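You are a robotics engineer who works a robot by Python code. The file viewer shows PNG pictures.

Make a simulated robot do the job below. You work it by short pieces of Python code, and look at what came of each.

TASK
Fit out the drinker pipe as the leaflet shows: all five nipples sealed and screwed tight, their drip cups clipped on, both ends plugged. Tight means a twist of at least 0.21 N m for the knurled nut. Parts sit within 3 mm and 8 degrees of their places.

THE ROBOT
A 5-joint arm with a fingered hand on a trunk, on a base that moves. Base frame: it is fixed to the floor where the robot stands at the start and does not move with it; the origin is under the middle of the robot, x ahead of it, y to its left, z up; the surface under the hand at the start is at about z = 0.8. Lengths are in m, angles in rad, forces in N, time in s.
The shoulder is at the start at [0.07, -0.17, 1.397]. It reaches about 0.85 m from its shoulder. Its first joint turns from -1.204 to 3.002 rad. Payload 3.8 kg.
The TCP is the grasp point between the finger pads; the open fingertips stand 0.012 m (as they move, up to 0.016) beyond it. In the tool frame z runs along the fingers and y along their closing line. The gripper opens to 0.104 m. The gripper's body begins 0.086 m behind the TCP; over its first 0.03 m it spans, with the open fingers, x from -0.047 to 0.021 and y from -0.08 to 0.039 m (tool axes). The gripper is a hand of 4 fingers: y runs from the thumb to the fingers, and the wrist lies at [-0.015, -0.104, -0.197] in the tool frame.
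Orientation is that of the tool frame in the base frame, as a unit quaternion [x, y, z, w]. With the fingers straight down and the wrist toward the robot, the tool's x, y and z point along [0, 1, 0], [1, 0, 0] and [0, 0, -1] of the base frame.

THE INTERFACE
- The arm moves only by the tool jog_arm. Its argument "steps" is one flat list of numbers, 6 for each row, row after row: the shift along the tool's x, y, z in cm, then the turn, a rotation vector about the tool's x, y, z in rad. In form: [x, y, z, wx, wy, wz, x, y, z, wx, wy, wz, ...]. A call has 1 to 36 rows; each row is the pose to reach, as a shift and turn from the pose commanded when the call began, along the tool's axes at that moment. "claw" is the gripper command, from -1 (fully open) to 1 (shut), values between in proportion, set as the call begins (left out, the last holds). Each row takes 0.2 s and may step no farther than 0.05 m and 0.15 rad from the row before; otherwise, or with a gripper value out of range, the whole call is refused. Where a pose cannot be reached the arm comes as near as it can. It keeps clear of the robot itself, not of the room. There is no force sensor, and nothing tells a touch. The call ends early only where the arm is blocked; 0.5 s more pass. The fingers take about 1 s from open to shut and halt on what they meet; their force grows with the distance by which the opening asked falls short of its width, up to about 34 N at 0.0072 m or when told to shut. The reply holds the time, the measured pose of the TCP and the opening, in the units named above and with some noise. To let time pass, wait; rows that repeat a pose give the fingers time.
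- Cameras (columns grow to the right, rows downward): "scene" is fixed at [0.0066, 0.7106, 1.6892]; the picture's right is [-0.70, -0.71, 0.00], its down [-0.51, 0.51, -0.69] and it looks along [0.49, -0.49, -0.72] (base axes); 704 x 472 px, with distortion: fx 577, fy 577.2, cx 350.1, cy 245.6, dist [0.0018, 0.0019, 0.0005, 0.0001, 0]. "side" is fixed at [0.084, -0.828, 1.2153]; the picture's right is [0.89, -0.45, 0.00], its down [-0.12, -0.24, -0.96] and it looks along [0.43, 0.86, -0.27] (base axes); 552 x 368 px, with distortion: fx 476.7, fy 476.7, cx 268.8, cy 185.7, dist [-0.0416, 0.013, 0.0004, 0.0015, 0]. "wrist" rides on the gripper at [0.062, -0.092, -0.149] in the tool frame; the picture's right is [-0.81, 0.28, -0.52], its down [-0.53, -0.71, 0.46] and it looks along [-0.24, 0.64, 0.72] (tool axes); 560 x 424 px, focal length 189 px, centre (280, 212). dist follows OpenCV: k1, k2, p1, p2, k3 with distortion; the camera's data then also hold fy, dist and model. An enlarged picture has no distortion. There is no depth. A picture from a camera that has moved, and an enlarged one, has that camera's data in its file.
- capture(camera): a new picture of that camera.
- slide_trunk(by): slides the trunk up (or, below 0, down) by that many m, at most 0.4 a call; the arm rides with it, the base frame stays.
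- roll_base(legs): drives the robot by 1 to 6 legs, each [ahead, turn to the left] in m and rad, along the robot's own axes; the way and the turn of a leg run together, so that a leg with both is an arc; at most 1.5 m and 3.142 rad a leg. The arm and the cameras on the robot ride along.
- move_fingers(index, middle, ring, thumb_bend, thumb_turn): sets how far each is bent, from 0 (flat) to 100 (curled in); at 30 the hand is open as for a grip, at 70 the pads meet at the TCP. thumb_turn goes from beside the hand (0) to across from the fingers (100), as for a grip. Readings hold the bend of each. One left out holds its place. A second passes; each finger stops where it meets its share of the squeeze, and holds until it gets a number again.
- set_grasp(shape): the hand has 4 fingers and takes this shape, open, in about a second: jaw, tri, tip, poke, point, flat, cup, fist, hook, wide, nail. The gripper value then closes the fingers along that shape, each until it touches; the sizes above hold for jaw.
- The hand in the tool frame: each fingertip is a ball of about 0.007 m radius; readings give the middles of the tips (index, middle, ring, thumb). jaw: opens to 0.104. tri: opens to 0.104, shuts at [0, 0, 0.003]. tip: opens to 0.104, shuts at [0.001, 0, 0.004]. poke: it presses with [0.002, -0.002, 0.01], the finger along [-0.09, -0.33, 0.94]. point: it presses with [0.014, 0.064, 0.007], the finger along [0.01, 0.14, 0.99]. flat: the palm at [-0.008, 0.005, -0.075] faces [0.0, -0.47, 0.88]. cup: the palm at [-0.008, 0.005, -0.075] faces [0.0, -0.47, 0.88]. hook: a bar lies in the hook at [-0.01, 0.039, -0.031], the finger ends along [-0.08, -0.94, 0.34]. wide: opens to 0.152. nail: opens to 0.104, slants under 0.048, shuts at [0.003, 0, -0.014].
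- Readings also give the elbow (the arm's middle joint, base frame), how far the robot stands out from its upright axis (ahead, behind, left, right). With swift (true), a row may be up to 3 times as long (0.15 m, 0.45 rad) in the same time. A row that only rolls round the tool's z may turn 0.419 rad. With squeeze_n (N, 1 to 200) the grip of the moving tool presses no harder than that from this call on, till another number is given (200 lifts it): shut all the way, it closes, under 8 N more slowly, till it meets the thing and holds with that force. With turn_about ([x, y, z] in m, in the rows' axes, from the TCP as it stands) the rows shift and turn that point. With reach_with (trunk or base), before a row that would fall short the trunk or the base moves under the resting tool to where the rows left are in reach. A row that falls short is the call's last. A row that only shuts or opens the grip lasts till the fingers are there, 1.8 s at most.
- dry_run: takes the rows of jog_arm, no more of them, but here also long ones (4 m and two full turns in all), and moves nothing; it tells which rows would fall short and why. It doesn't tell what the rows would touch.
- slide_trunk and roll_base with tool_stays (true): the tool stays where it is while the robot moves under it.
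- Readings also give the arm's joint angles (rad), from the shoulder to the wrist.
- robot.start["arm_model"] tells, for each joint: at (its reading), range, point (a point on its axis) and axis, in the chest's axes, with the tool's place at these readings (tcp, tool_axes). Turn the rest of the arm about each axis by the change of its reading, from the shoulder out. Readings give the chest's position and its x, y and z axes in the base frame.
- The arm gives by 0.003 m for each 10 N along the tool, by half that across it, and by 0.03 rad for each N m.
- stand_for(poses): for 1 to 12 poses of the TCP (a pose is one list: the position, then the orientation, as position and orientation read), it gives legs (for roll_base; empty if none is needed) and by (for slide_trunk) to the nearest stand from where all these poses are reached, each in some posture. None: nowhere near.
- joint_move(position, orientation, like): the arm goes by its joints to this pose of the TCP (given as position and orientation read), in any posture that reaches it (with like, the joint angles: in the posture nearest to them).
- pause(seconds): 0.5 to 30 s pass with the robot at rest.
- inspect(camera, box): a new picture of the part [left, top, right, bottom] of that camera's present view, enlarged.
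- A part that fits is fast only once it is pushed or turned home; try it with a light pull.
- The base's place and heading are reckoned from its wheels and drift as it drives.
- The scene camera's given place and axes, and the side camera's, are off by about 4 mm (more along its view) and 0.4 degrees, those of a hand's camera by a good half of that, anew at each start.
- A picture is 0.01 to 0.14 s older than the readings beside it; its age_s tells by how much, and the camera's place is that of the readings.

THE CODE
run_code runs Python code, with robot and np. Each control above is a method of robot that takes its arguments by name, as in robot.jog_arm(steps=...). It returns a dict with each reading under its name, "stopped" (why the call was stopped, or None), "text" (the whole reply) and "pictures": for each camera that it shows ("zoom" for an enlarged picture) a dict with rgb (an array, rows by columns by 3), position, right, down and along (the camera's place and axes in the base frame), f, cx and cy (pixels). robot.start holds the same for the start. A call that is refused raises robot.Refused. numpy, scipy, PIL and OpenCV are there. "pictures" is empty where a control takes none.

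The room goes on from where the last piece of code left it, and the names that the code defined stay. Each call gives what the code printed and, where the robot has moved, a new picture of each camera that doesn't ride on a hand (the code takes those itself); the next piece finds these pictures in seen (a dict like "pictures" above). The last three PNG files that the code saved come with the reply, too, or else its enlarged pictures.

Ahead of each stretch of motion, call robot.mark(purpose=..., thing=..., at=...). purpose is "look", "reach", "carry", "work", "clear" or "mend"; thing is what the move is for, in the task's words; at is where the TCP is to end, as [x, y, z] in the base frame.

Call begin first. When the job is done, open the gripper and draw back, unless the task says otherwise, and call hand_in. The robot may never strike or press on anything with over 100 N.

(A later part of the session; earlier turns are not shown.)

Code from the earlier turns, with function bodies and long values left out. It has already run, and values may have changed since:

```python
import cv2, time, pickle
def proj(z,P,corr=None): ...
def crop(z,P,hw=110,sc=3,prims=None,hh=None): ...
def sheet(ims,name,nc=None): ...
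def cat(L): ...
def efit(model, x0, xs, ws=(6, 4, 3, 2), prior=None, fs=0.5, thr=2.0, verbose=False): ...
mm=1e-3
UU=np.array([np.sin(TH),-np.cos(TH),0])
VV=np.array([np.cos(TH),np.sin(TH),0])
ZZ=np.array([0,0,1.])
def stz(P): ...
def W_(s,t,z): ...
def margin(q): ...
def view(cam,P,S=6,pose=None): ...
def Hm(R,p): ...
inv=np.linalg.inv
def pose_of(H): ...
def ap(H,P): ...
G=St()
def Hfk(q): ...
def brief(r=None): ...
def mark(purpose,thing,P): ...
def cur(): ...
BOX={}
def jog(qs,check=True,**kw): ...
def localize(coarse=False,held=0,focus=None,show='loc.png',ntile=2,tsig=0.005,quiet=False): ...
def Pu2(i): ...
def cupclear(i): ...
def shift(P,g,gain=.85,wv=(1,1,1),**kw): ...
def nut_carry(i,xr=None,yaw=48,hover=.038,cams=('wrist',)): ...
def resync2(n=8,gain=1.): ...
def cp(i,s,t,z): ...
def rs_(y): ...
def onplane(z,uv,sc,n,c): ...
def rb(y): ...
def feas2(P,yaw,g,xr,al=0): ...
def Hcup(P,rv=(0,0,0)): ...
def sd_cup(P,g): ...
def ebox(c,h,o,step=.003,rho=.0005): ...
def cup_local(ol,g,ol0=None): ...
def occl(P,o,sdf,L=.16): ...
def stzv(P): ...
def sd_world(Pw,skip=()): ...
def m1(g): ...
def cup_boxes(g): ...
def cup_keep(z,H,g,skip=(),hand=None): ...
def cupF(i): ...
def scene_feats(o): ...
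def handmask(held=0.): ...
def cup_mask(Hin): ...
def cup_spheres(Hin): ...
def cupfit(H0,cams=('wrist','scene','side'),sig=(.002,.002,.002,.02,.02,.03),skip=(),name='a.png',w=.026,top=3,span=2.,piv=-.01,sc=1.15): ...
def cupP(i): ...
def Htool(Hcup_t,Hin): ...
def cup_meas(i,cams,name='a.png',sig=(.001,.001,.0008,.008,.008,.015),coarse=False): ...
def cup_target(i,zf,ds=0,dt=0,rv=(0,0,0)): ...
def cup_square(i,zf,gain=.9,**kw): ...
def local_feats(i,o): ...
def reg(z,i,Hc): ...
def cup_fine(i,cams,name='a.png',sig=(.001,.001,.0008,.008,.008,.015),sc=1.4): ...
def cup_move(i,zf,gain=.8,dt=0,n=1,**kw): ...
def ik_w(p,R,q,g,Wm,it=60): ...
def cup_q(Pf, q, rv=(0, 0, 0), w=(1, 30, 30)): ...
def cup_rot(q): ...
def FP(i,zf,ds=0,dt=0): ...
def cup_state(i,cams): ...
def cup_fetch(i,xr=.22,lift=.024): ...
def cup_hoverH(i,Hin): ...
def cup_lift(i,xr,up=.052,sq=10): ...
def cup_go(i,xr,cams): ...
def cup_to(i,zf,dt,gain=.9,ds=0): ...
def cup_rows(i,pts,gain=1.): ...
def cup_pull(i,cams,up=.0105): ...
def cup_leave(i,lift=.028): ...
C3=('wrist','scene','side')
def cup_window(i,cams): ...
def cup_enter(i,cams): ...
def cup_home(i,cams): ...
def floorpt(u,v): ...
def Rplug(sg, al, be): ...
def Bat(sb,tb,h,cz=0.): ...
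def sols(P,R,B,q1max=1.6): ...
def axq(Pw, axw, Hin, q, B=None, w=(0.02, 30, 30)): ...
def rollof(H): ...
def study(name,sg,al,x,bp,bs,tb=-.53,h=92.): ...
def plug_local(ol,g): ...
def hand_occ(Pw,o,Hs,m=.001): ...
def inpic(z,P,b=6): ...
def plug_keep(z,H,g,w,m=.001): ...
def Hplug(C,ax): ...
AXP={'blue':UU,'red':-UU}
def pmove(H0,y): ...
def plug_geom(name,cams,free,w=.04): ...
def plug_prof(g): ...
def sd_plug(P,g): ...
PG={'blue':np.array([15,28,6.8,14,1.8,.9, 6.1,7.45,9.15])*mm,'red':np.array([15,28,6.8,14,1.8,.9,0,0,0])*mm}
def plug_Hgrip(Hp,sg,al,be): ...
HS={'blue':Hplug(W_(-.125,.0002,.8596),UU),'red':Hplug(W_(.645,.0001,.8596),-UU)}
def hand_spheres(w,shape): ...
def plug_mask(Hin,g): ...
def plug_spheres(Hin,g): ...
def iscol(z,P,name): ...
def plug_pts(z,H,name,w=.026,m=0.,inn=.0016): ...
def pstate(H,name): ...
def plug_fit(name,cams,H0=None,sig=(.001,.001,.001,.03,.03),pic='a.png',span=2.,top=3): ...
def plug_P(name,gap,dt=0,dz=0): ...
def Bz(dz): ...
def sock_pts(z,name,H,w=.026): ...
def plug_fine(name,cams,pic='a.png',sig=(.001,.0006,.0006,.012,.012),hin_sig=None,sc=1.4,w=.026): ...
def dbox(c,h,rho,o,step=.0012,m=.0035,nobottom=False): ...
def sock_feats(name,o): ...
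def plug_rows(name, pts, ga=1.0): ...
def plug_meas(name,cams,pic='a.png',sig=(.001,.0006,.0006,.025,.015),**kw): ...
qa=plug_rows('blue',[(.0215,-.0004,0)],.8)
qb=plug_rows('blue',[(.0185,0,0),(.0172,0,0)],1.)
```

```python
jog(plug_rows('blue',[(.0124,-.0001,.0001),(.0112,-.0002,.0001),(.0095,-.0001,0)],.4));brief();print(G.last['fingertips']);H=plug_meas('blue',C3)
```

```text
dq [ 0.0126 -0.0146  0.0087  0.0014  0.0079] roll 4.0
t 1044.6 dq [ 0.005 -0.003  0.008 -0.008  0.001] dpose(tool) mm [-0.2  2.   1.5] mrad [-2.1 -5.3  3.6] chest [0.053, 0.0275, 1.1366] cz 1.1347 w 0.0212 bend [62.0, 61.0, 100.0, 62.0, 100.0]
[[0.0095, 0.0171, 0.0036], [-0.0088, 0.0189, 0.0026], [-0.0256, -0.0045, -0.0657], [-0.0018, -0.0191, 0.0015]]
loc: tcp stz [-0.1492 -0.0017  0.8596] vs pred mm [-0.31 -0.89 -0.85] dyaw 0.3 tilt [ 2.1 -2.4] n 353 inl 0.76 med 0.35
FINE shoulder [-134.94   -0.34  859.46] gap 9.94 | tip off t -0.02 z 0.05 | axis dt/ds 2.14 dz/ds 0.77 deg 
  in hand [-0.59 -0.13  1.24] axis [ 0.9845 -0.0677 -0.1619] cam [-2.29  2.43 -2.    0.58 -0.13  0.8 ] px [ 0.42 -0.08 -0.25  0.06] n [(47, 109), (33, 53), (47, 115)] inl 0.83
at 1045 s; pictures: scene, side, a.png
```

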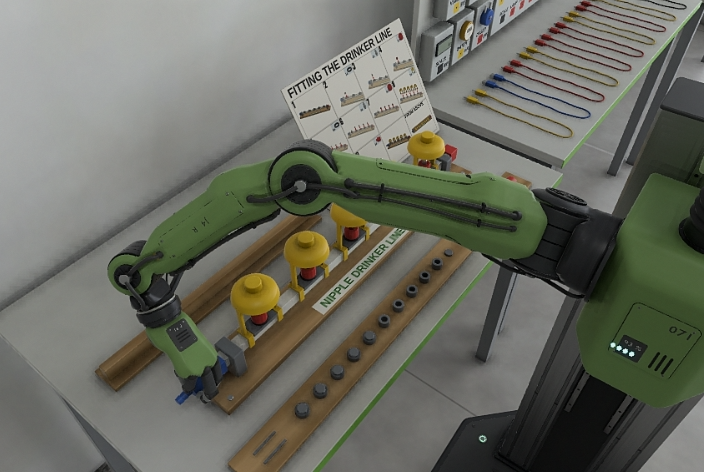

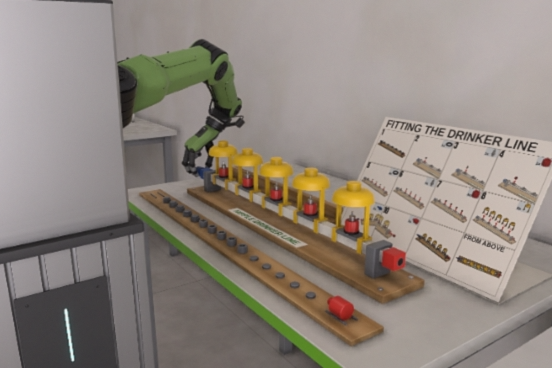

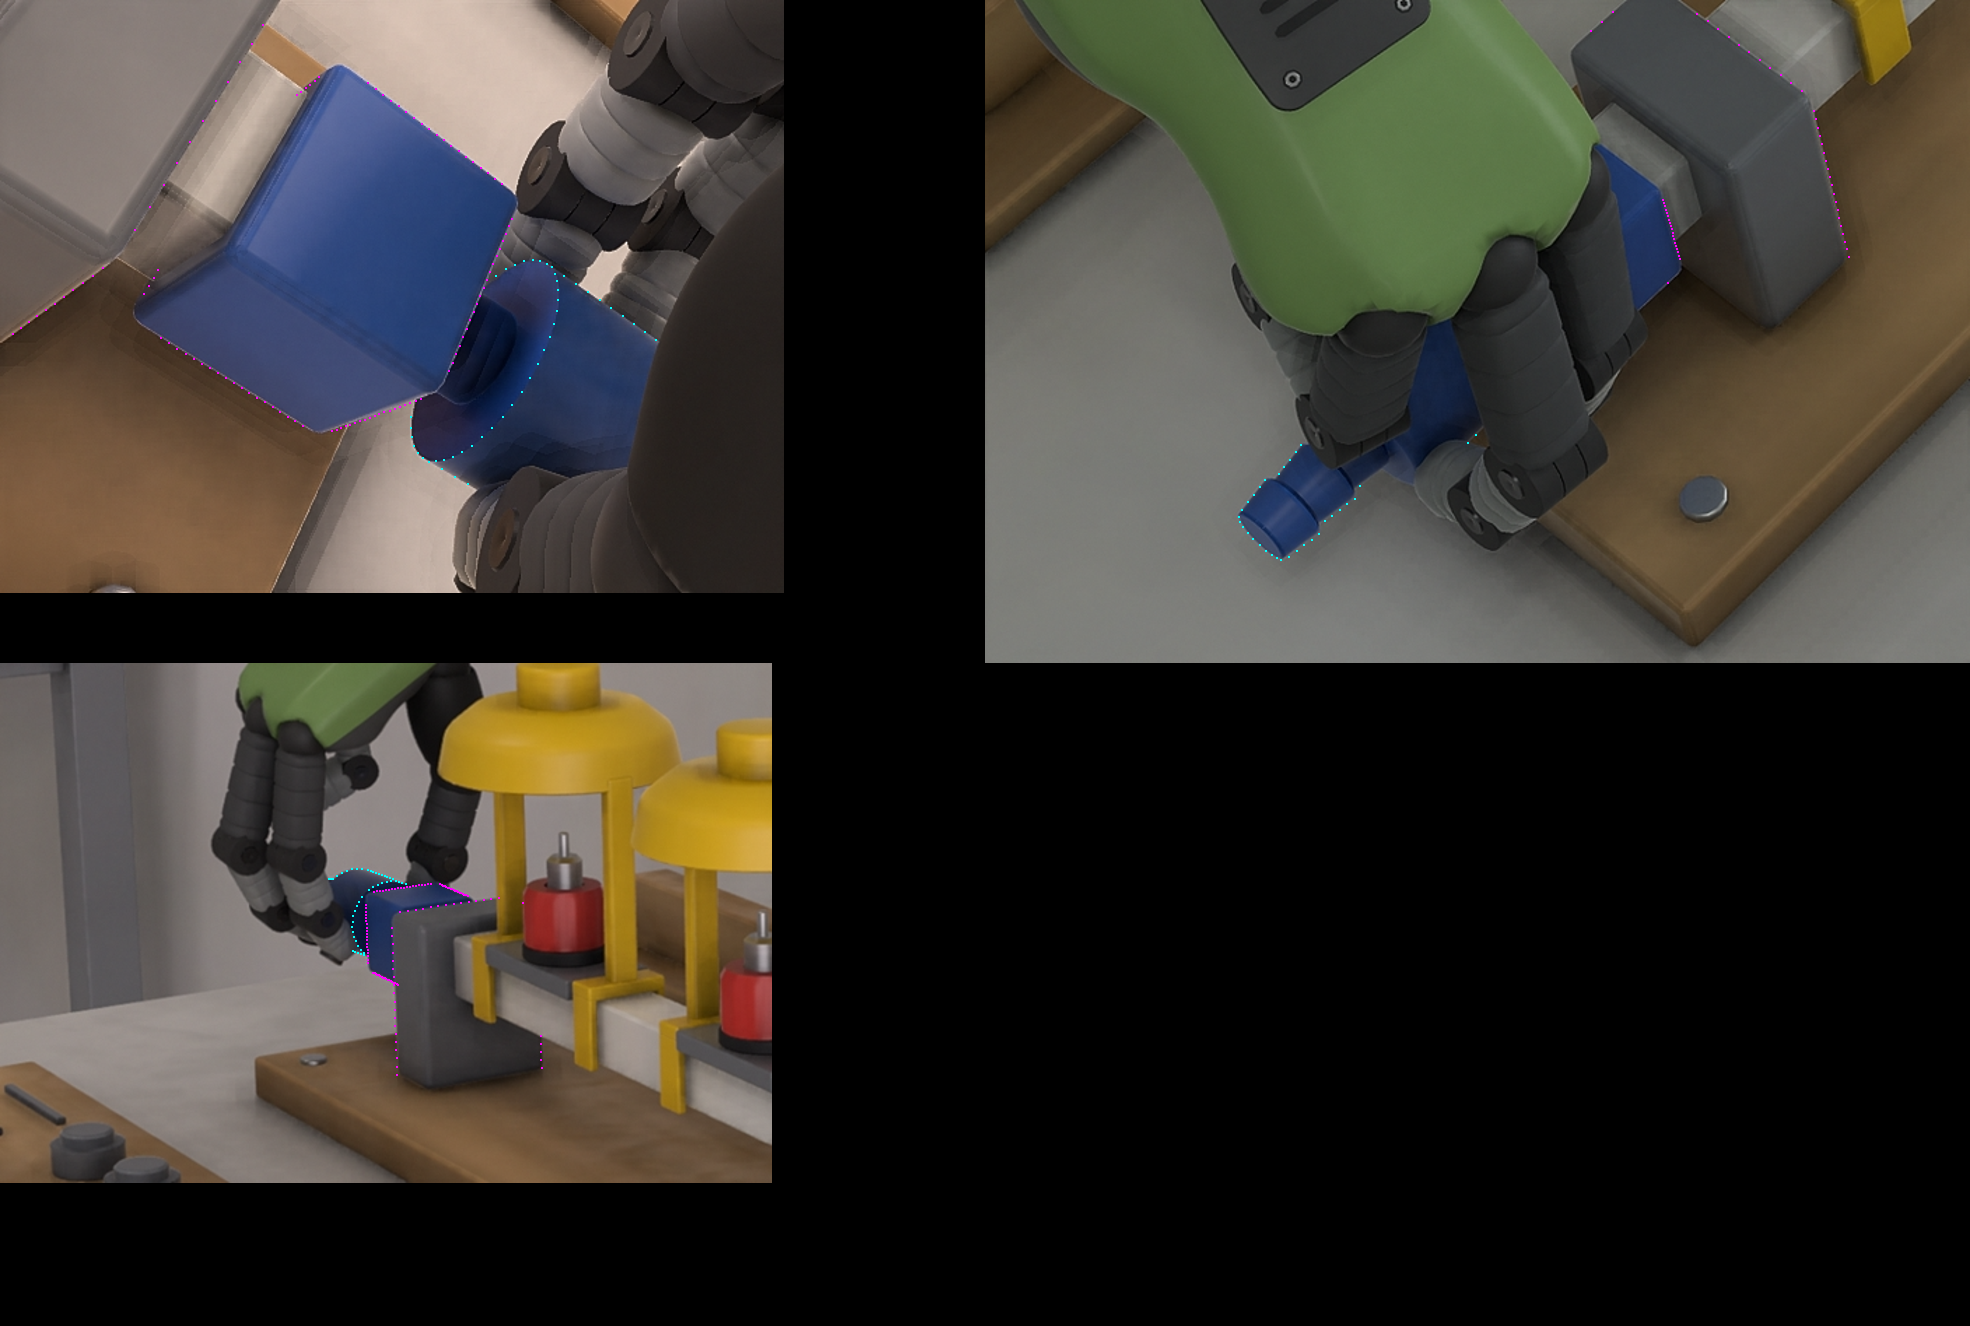

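```python
jog(plug_rows('blue',[(.0080,0,0),(.0055,0,0),(.003,0,0),(.001,0,0),(0,0,0)],.6));brief();print(G.last['fingertips']);H=plug_meas('blue',C3,sig=(.002,.0006,.0006,.025,.015))
```

```text
dq [ 0.0225 -0.0384  0.0077  0.0189  0.003 ] roll 1.7
t 1045.9 dq [ 0.005 -0.001  0.01  -0.015  0.001] dpose(tool) mm [-2.   0.5  2.1] mrad [ 3.3 -6.6  3.1] chest [0.0513, 0.0292, 1.1354] cz 1.1347 w 0.0212 bend [62.0, 61.0, 100.0, 62.0, 100.0]
[[0.0093, 0.0169, 0.0048], [-0.0101, 0.0198, 0.0035], [-0.0256, -0.0045, -0.0657], [-0.0022, -0.019, 0.0018]]
loc: tcp stz [-0.1428 -0.0014  0.8598] vs pred mm [-3.79 -0.93 -0.8 ] dyaw 3.2 tilt [-3.2 -4.7] n 348 inl 0.73 med 0.35
FINE shoulder [-129.56   -0.63  859.  ] gap 4.56 | tip off t -0.44 z -0.65 | axis dt/ds 1.61 dz/ds -0.21 deg 
  in hand [-1.72  0.08  1.1 ] axis [ 0.9852 -0.0801 -0.1514] cam [-4.47 -0.43 -2.82  0.25 -0.31  0.18] px [ 0.13  0.31  0.18 -0.25] n [(37, 114), (35, 36), (36, 115)] inl 0.81
at 1046 s; pictures: scene, side, a.png
```

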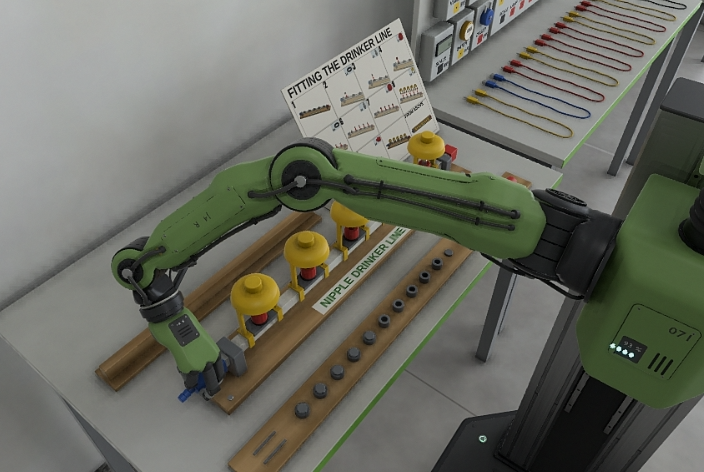

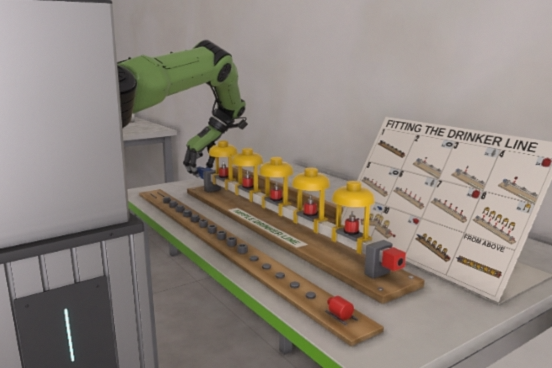

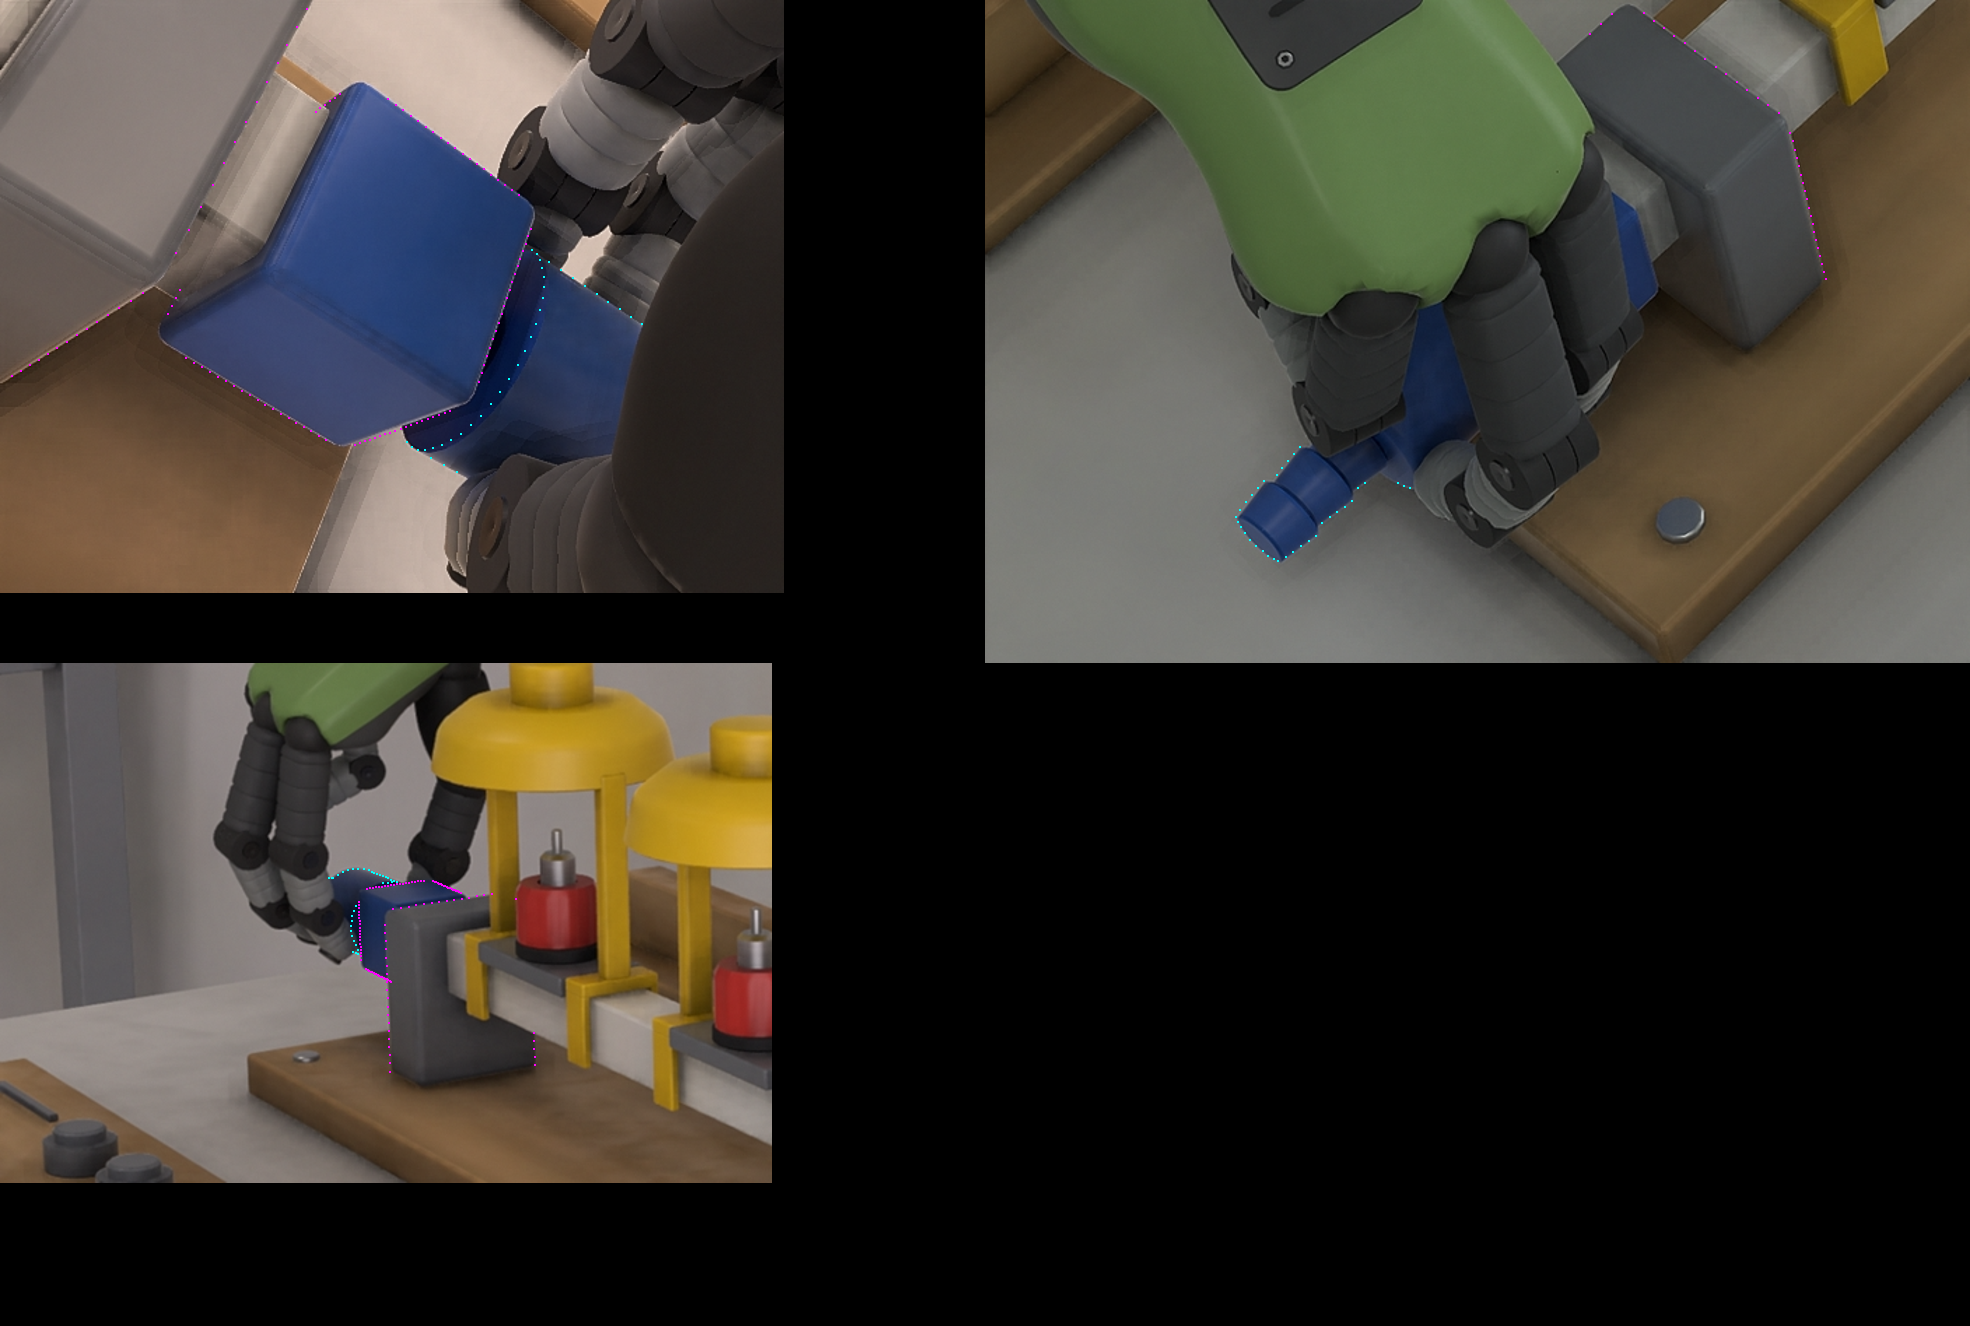

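```python
G.Bref=G.B.copy();c0_=np.array(G.last['chest position'])
jog(plug_rows('blue',[(.0040,0,0),(.002,0,0),(0,0,0),(-.0015,0,0),(-.0025,0,0)],.5),squeeze_n=34);brief();print(G.last['fingertips']);H=plug_meas('blue',C3,sig=(.002,.0006,.0006,.025,.015))
```

```text
dq [ 0.0096 -0.0216 -0.0025  0.0206  0.0056] roll 0.7
t 1047.1 dq [ 0.002  0.007  0.007 -0.015  0.001] dpose(tool) mm [-2.   1.  -0.4] mrad [ 8.2 -3.5 -1.4] chest [0.0517, 0.0295, 1.1353] cz 1.1347 w 0.0203 bend [62.0, 61.0, 100.0, 62.0, 100.0]
[[0.0064, 0.0184, 0.0046], [-0.0092, 0.0194, 0.003], [-0.0256, -0.0045, -0.0657], [-0.0022, -0.019, 0.0018]]
loc: tcp stz [-0.1368 -0.      0.8601] vs pred mm [-1.34  0.2  -0.4 ] dyaw 6.7 tilt [-7.6 -2.4] n 343 inl 0.72 med 0.44
FINE shoulder [-123.29    0.79  860.45] gap -1.71 | tip off t 0.46 z 0.82 | axis dt/ds -0.51 dz/ds -0.14 deg 
  in hand [-1.57 -0.45  0.17] axis [ 0.9869 -0.057  -0.151 ] cam [-1.95  1.59 -6.34  0.36 -0.18  0.35] px [ 0.13  0.16  0.41 -0.26] n [(20, 90), (35, 36), (21, 90)] inl 0.81
at 1047 s; pictures: scene, side, a.png
```

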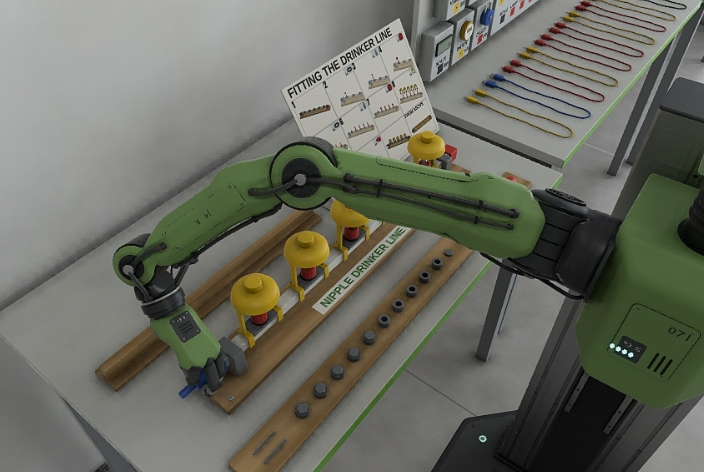

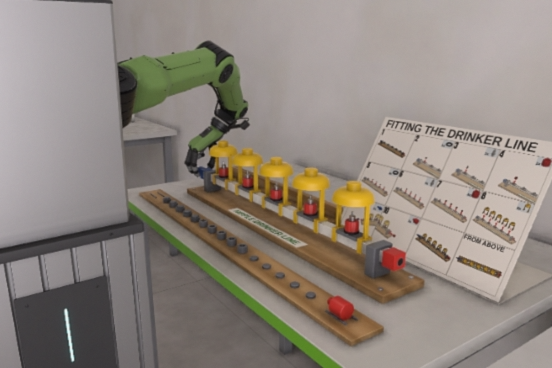

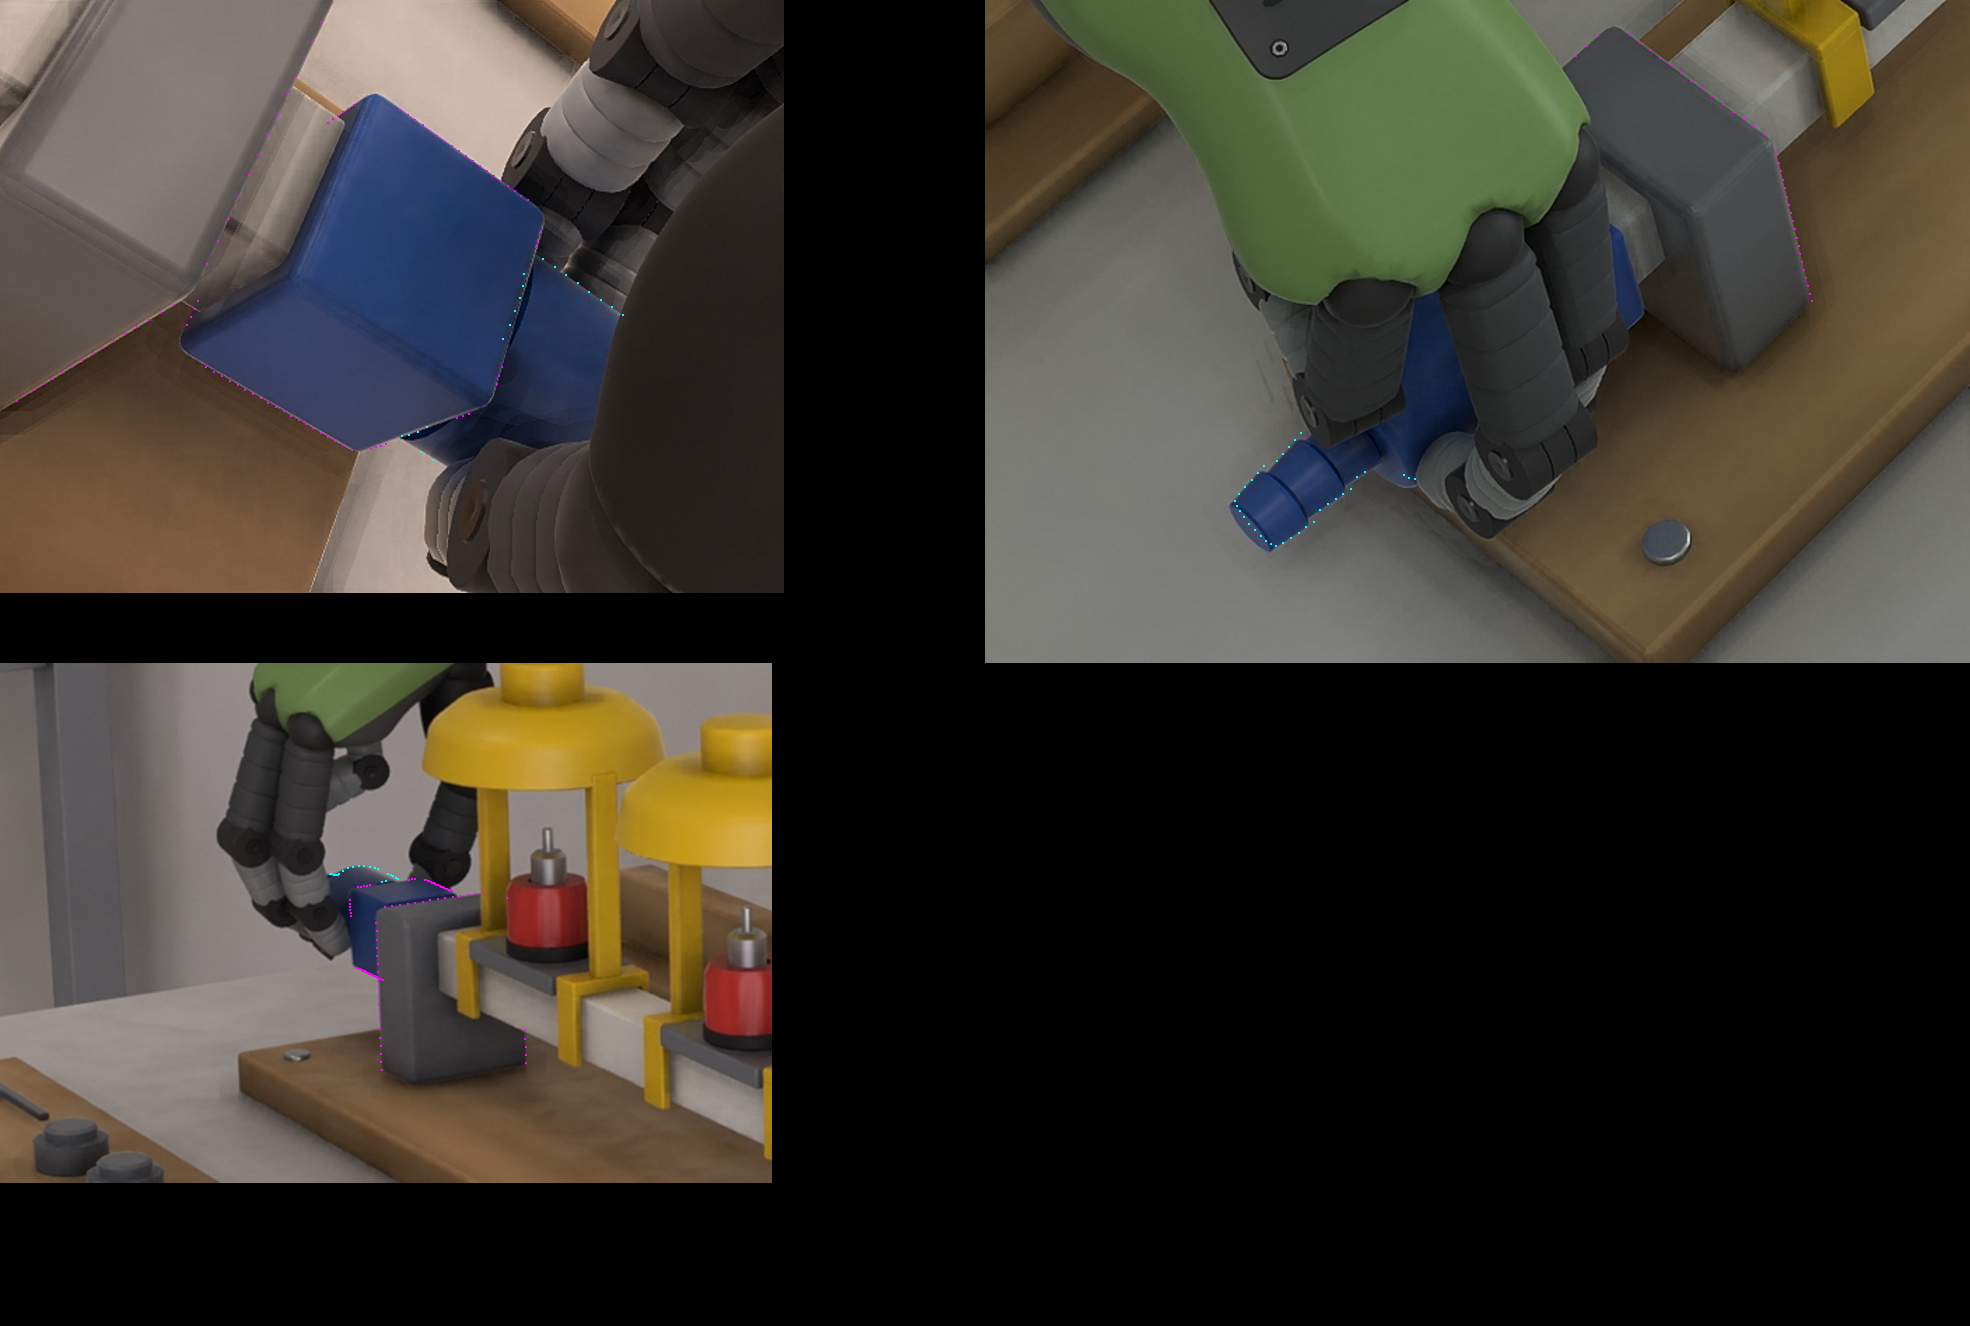

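```python
def plug_gap(name,cams,g0s=(0,.001,.002,.0035),pic='a.png',w=.026,hw=150):
    Hs=HS[name];Zs=[view(c,ap(Hs,[-.012,0,0]),6,pose_of(cur()@G.X)) for c in cams];R_=[]
    for z in Zs:
        S,ST=sock_pts(z,name,Hs,w);c0=(z['cx'],z['cy'])
        def m0(y): z['cx'],z['cy']=c0[0]+y[0],c0[1]+y[1];return [(z,S,ST)],None
        y,inf=efit(m0,np.zeros(2),1,ws=(4,3,2,2),prior=lambda y:y/2.);m0(y);z['S']=S
    sig=np.array([.003,.0003,.0003,.008,.008])
    for g0 in g0s:
        H0=Hs@Hm(np.eye(3),[-g0,0,0]);LP=[plug_pts(z,H0,name,w=w,inn=.002) for z in Zs]
        def m1(y):
            H=pmove(Hs,y);return [(z,ap(H,P),T@H[:3,:3].T) for z,(P,T) in zip(Zs,LP) if len(P)],None
        y,inf=efit(m1,np.array([-g0,0,0,0,0.]),sig,ws=(3,2,2),prior=lambda y:y/sig);R_.append((inf['inl']*inf['n'],y,inf,LP))
        print('  start %.1f -> gap %.2f'%(g0/mm,-y[0]/mm),np.round(y[1:]*1e3,2),'n %d inl %.2f'%(inf['n'],inf['inl']))
    _,y,inf,LP=max(R_,key=lambda r:r[0]);H=pmove(Hs,y);print('GAP',pstate(H,name))
    if pic: sheet([crop(z,ap(Hs,[-.02 if z['cam']!='wrist' else 0,0,0]),hw,2.8,[ap(H,P),z['S']]) for z,(P,T) in zip(Zs,LP)],pic,2)
    return H
H=plug_gap('blue',('scene','wrist'))
```

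```text
start 0.0 -> gap 0.02 [  0.32   0.42   3.55 -10.94] n 47 inl 0.79
  start 1.0 -> gap 0.17 [ 0.06  0.01 -3.6  -1.38] n 38 inl 0.76
  start 2.0 -> gap 2.35 [ -0.11  -0.19   9.48 -16.96] n 31 inl 0.84
  start 3.5 -> gap 3.43 [ 0.13  0.14  1.71 -8.74] n 29 inl 0.76
GAP shoulder [-125.02    0.52  860.02] gap 0.02 | tip off t 0.17 z 0.38 | axis dt/ds -0.63 dz/ds -0.20 deg
at 1047 s; pictures: a.png
```

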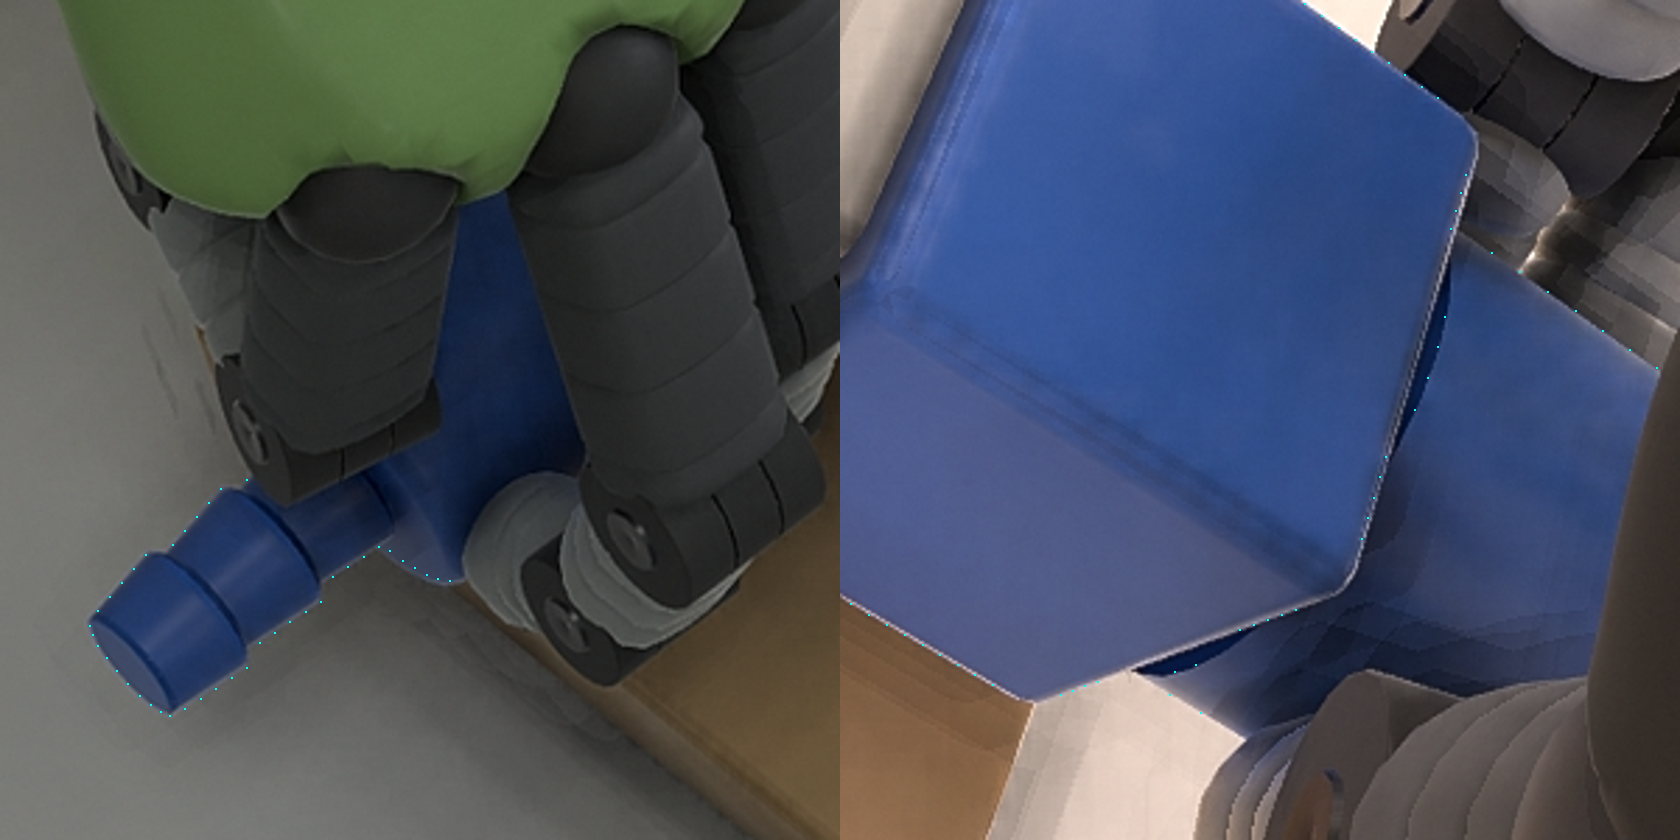

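```python
def snap(cam,P,n=3):
    Z=[view(cam,P,6) for _ in range(n)];z=Z[0];z['avg']=np.mean([k['rgb'].astype(np.float32) for k in Z],0);return z
def patch_shift(za,zb,P,hw=28):
    u,v=np.round(proj(za,P)[0]).astype(int);f=lambda z:np.ascontiguousarray(z['avg']/z['avg'].mean((0,1)))
    A=f(za)[v-hw:v+hw,u-hw:u+hw];B=f(zb)[v-hw-14:v+hw+14,u-hw-14:u+hw+14];r=cv2.matchTemplate(B,A,cv2.TM_CCOEFF_NORMED);j,i=np.unravel_index(r.argmax(),r.shape)
    sub=lambda a,b,c:.5*(a-c)/(a-2*b+c);return np.array([i-14+sub(r[j,i-1],r[j,i],r[j,i+1]),j-14+sub(r[j-1,i],r[j,i],r[j+1,i])]),r.max()
def along(za,zb,P,ax,Pref,hw=28):
    d,c=patch_shift(za,zb,P,hw);d0,c0=patch_shift(za,zb,Pref,hw);e=proj(za,P+.001*ax)[0]-proj(za,P)[0];d=d-d0
    print('moved in by %.2f mm, across %.2f (ref %s px, corr %.2f %.2f)'%(d@e/(e@e),(d[0]*e[1]-d[1]*e[0])/(e@e),np.round(d0,2),c,c0))
G.Hin=inv(cur())@HS['blue']@Hm(np.eye(3),[-.0002,0,0]);plug_mask(G.Hin,PG['blue'])
Pb=ap(HS['blue'],[-.050,0,0]);Pv=ap(HS['blue'],[-.012,0,0]);Pref=W_(-.125,-.04,.816)
za=snap('scene',Pv)
jog(plug_rows('blue',[(-.0008,0,0),(-.0018,0,0)],0.));brief();print(G.last['fingertips'])
zb=snap('scene',Pv);along(za,zb,Pb,UU,Pref)
localize(focus=HS['blue'][:3,3],ntile=3,show=None);H=plug_gap('blue',('scene','wrist'),g0s=(0,.0007))
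```

```text
dq [ 0.0016 -0.0053 -0.0007  0.0066 -0.0019] roll 0.5
t 1047.7 dq [ 0.005  0.003  0.01  -0.018 -0.004] dpose(tool) mm [-2.7  0.6  0.5] mrad [  6.8 -10.8  -2.9] chest [0.052, 0.0308, 1.1352] cz 1.1347 w 0.0202 bend [62.0, 61.0, 100.0, 62.0, 100.0]
[[0.0064, 0.0184, 0.0046], [-0.0092, 0.0194, 0.003], [-0.0256, -0.0045, -0.0657], [-0.0022, -0.019, 0.0018]]
moved in by 0.27 mm, across -1.00 (ref [-0.18  0.  ] px, corr 0.98 1.00)
loc: tcp stz [-0.136  -0.0004  0.8598] vs pred mm [-1.41 -0.75 -0.64] dyaw 8.6 tilt [-6.8 -6.2] n 355 inl 0.70 med 0.43
  start 0.0 -> gap -0.24 [ 0.03  0.13 -0.07 -0.09] n 54 inl 0.65
  start 0.7 -> gap -0.23 [0.03 0.12 1.17 0.81] n 55 inl 0.71
GAP shoulder [-124.77    0.23  859.72] gap -0.23 | tip off t 0.04 z 0.10 | axis dt/ds 0.05 dz/ds -0.07 deg
at 1048 s; pictures: scene, side, a.png
```

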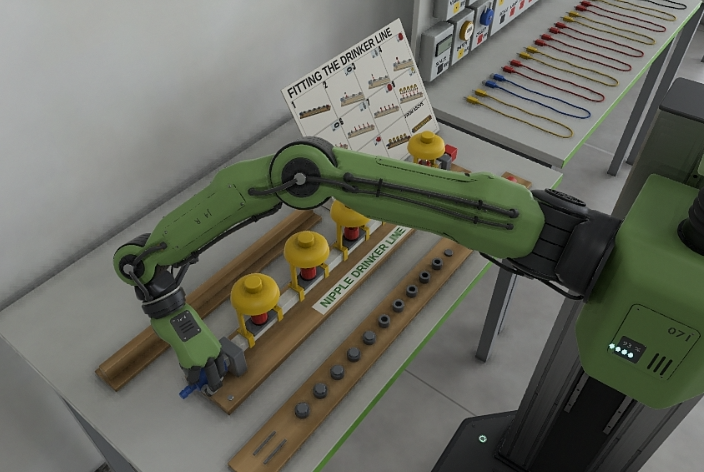

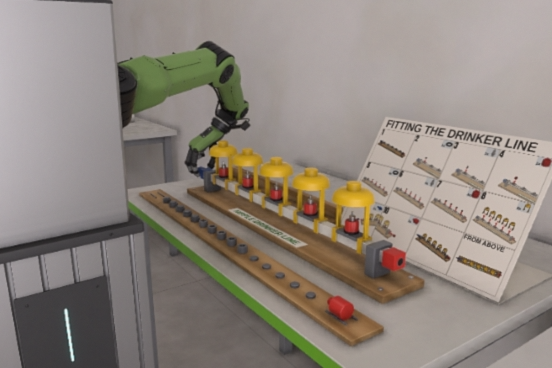

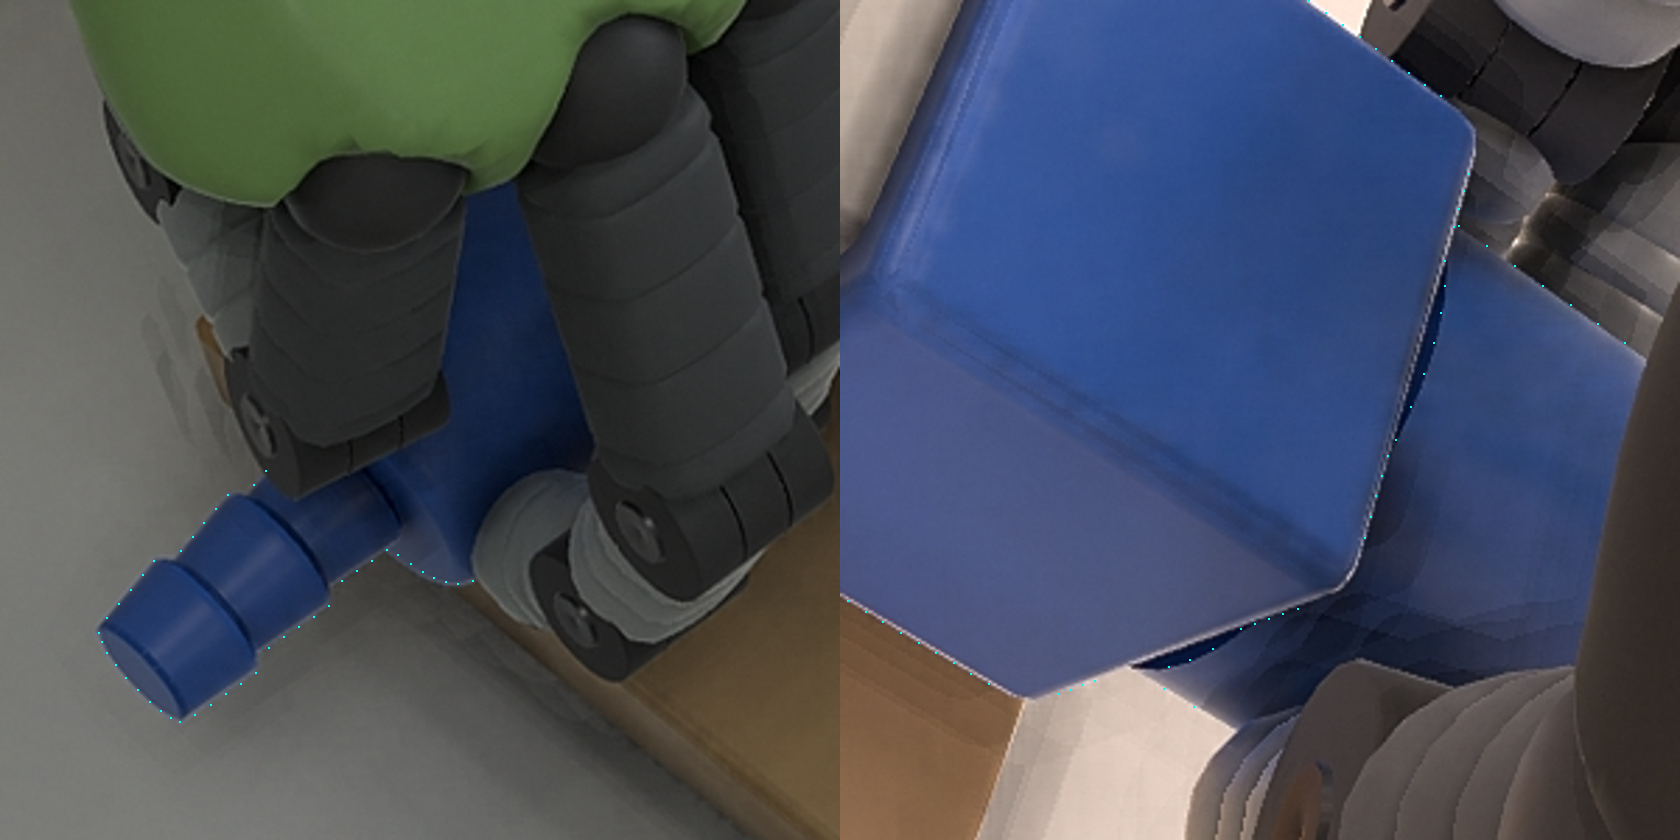

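```python
G.Hin=inv(cur())@HS['blue'];plug_mask(G.Hin,PG['blue']);s0_=stz(cur()[:3,3])[0]
jog(plug_rows('blue',[(.003,0,0),(.006,0,0),(.008,0,0),(.0095,0,0),(.0105,0,0)],0.),squeeze_n=6);brief();print(G.last['fingertips'])
zc=snap('scene',Pv);along(zb,zc,Pb,UU,Pref)
G.B=Hm(np.eye(3),.007*UU)@G.B
localize(focus=HS['blue'][:3,3],ntile=3,show=None,coarse=True);print('tcp went back %.1f'%((s0_-stz(cur()[:3,3])[0])/mm));H=plug_gap('blue',('scene','wrist'),g0s=(0,.0007,.002))
```

```text
dq [-0.0096  0.0281  0.0026 -0.0344  0.0101] roll 2.6
t 1049.1 dq [ 0.003 -0.     0.01  -0.006  0.001] dpose(tool) mm [-0.6  1.8  2.2] mrad [-2.6 -1.4 -1.5] chest [0.0517, 0.0264, 1.1365] cz 1.1347 w 0.0233 bend [61.0, 60.0, 100.0, 61.0, 100.0]
[[0.0082, 0.0182, 0.0046], [-0.0099, 0.0196, 0.0041], [-0.026, -0.0043, -0.0661], [0.001, -0.0204, 0.0028]]
moved in by -0.02 mm, across -0.12 (ref [-0.18  0.  ] px, corr 0.98 0.99)
loc: tcp stz [-0.1397 -0.0008  0.8607] vs pred mm [-0.22 -0.45  0.99] dyaw -4.2 tilt [2.9 0. ] n 329 inl 0.74 med 0.37
tcp went back 3.7
  start 0.0 -> gap -0.31 [ 0.    0.1  -4.79 -0.89] n 48 inl 0.75
  start 0.7 -> gap -0.30 [ 0.    0.1  -4.52 -0.6 ] n 52 inl 0.79
  start 2.0 -> gap 1.95 [-0.22 -0.31 -0.22  0.78] n 33 inl 0.91
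GAP shoulder [-124.7    0.2  859.7] gap -0.30 | tip off t -0.01 z 0.16 | axis dt/ds -0.03 dz/ds 0.26 deg
at 1049 s; pictures: scene, side, a.png
```

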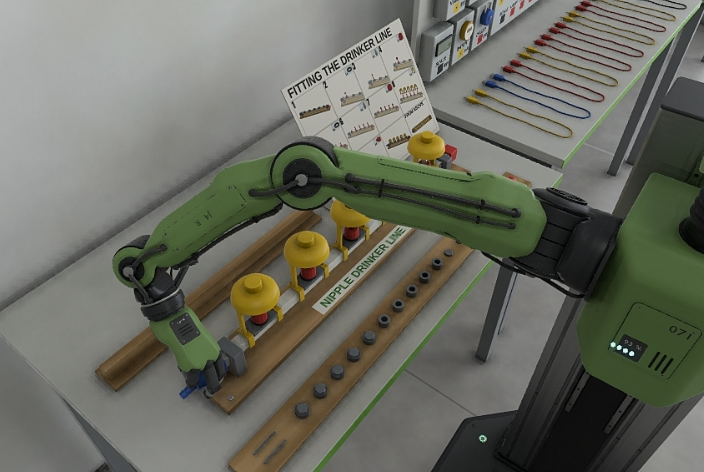

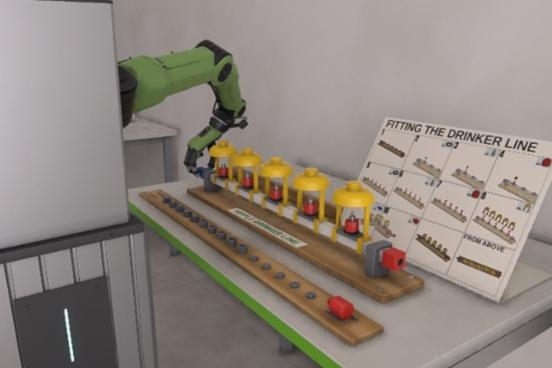

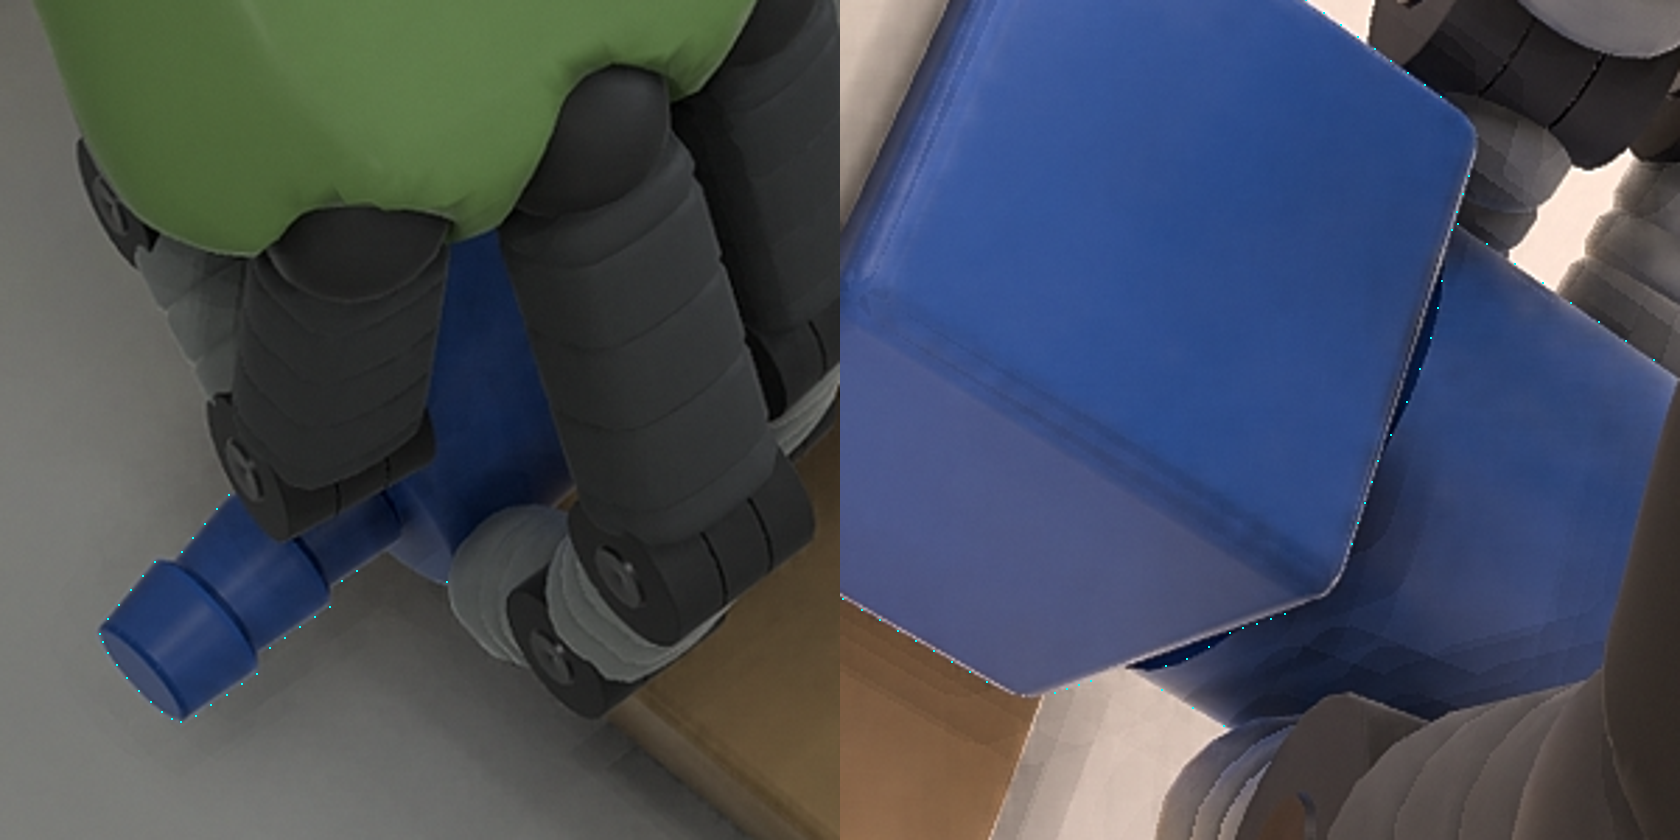

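```python
G.Hin=inv(cur())@HS['blue'];s0_=stz(cur()[:3,3])[0]
jog(plug_rows('blue',[(.002,0,0),(.0035,0,0)],0.));brief();print(G.last['fingertips'])
zd=snap('scene',Pv);along(zc,zd,Pb,UU,Pref)
localize(focus=HS['blue'][:3,3],ntile=3,show=None);print('tcp went back %.1f'%((s0_-stz(cur()[:3,3])[0])/mm));H=plug_gap('blue',('scene','wrist'),g0s=(0,.0007))
```

```text
dq [-0.0033  0.0094  0.0006 -0.0113  0.0035] roll 2.8
t 1049.9 dq [-0.    -0.002  0.005  0.    -0.004] dpose(tool) mm [0.9 1.7 2.6] mrad [-2.5 -1.1 -1.4] chest [0.0515, 0.0259, 1.1365] cz 1.1347 w 0.0238 bend [61.0, 60.0, 100.0, 61.0, 100.0]
[[0.0082, 0.0182, 0.0046], [-0.0085, 0.0205, 0.0043], [-0.026, -0.0043, -0.0661], [0.0029, -0.0209, 0.0034]]
moved in by -0.19 mm, across 0.57 (ref [-0.17 -0.  ] px, corr 0.99 1.00)
loc: tcp stz [-0.142  -0.0002  0.8608] vs pred mm [1.2  0.66 0.11] dyaw 3.6 tilt [2.5 0.2] n 340 inl 0.73 med 0.38
tcp went back 2.3
  start 0.0 -> gap -0.18 [  0.09   0.09  -1.7  -12.87] n 44 inl 0.80
  start 0.7 -> gap 1.21 [ -0.08  -0.15  -2.39 -14.35] n 26 inl 0.88
GAP shoulder [-124.82    0.29  859.69] gap -0.18 | tip off t -0.09 z 0.11 | axis dt/ds -0.74 dz/ds 0.10 deg
at 1050 s; pictures: scene, side, a.png
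```

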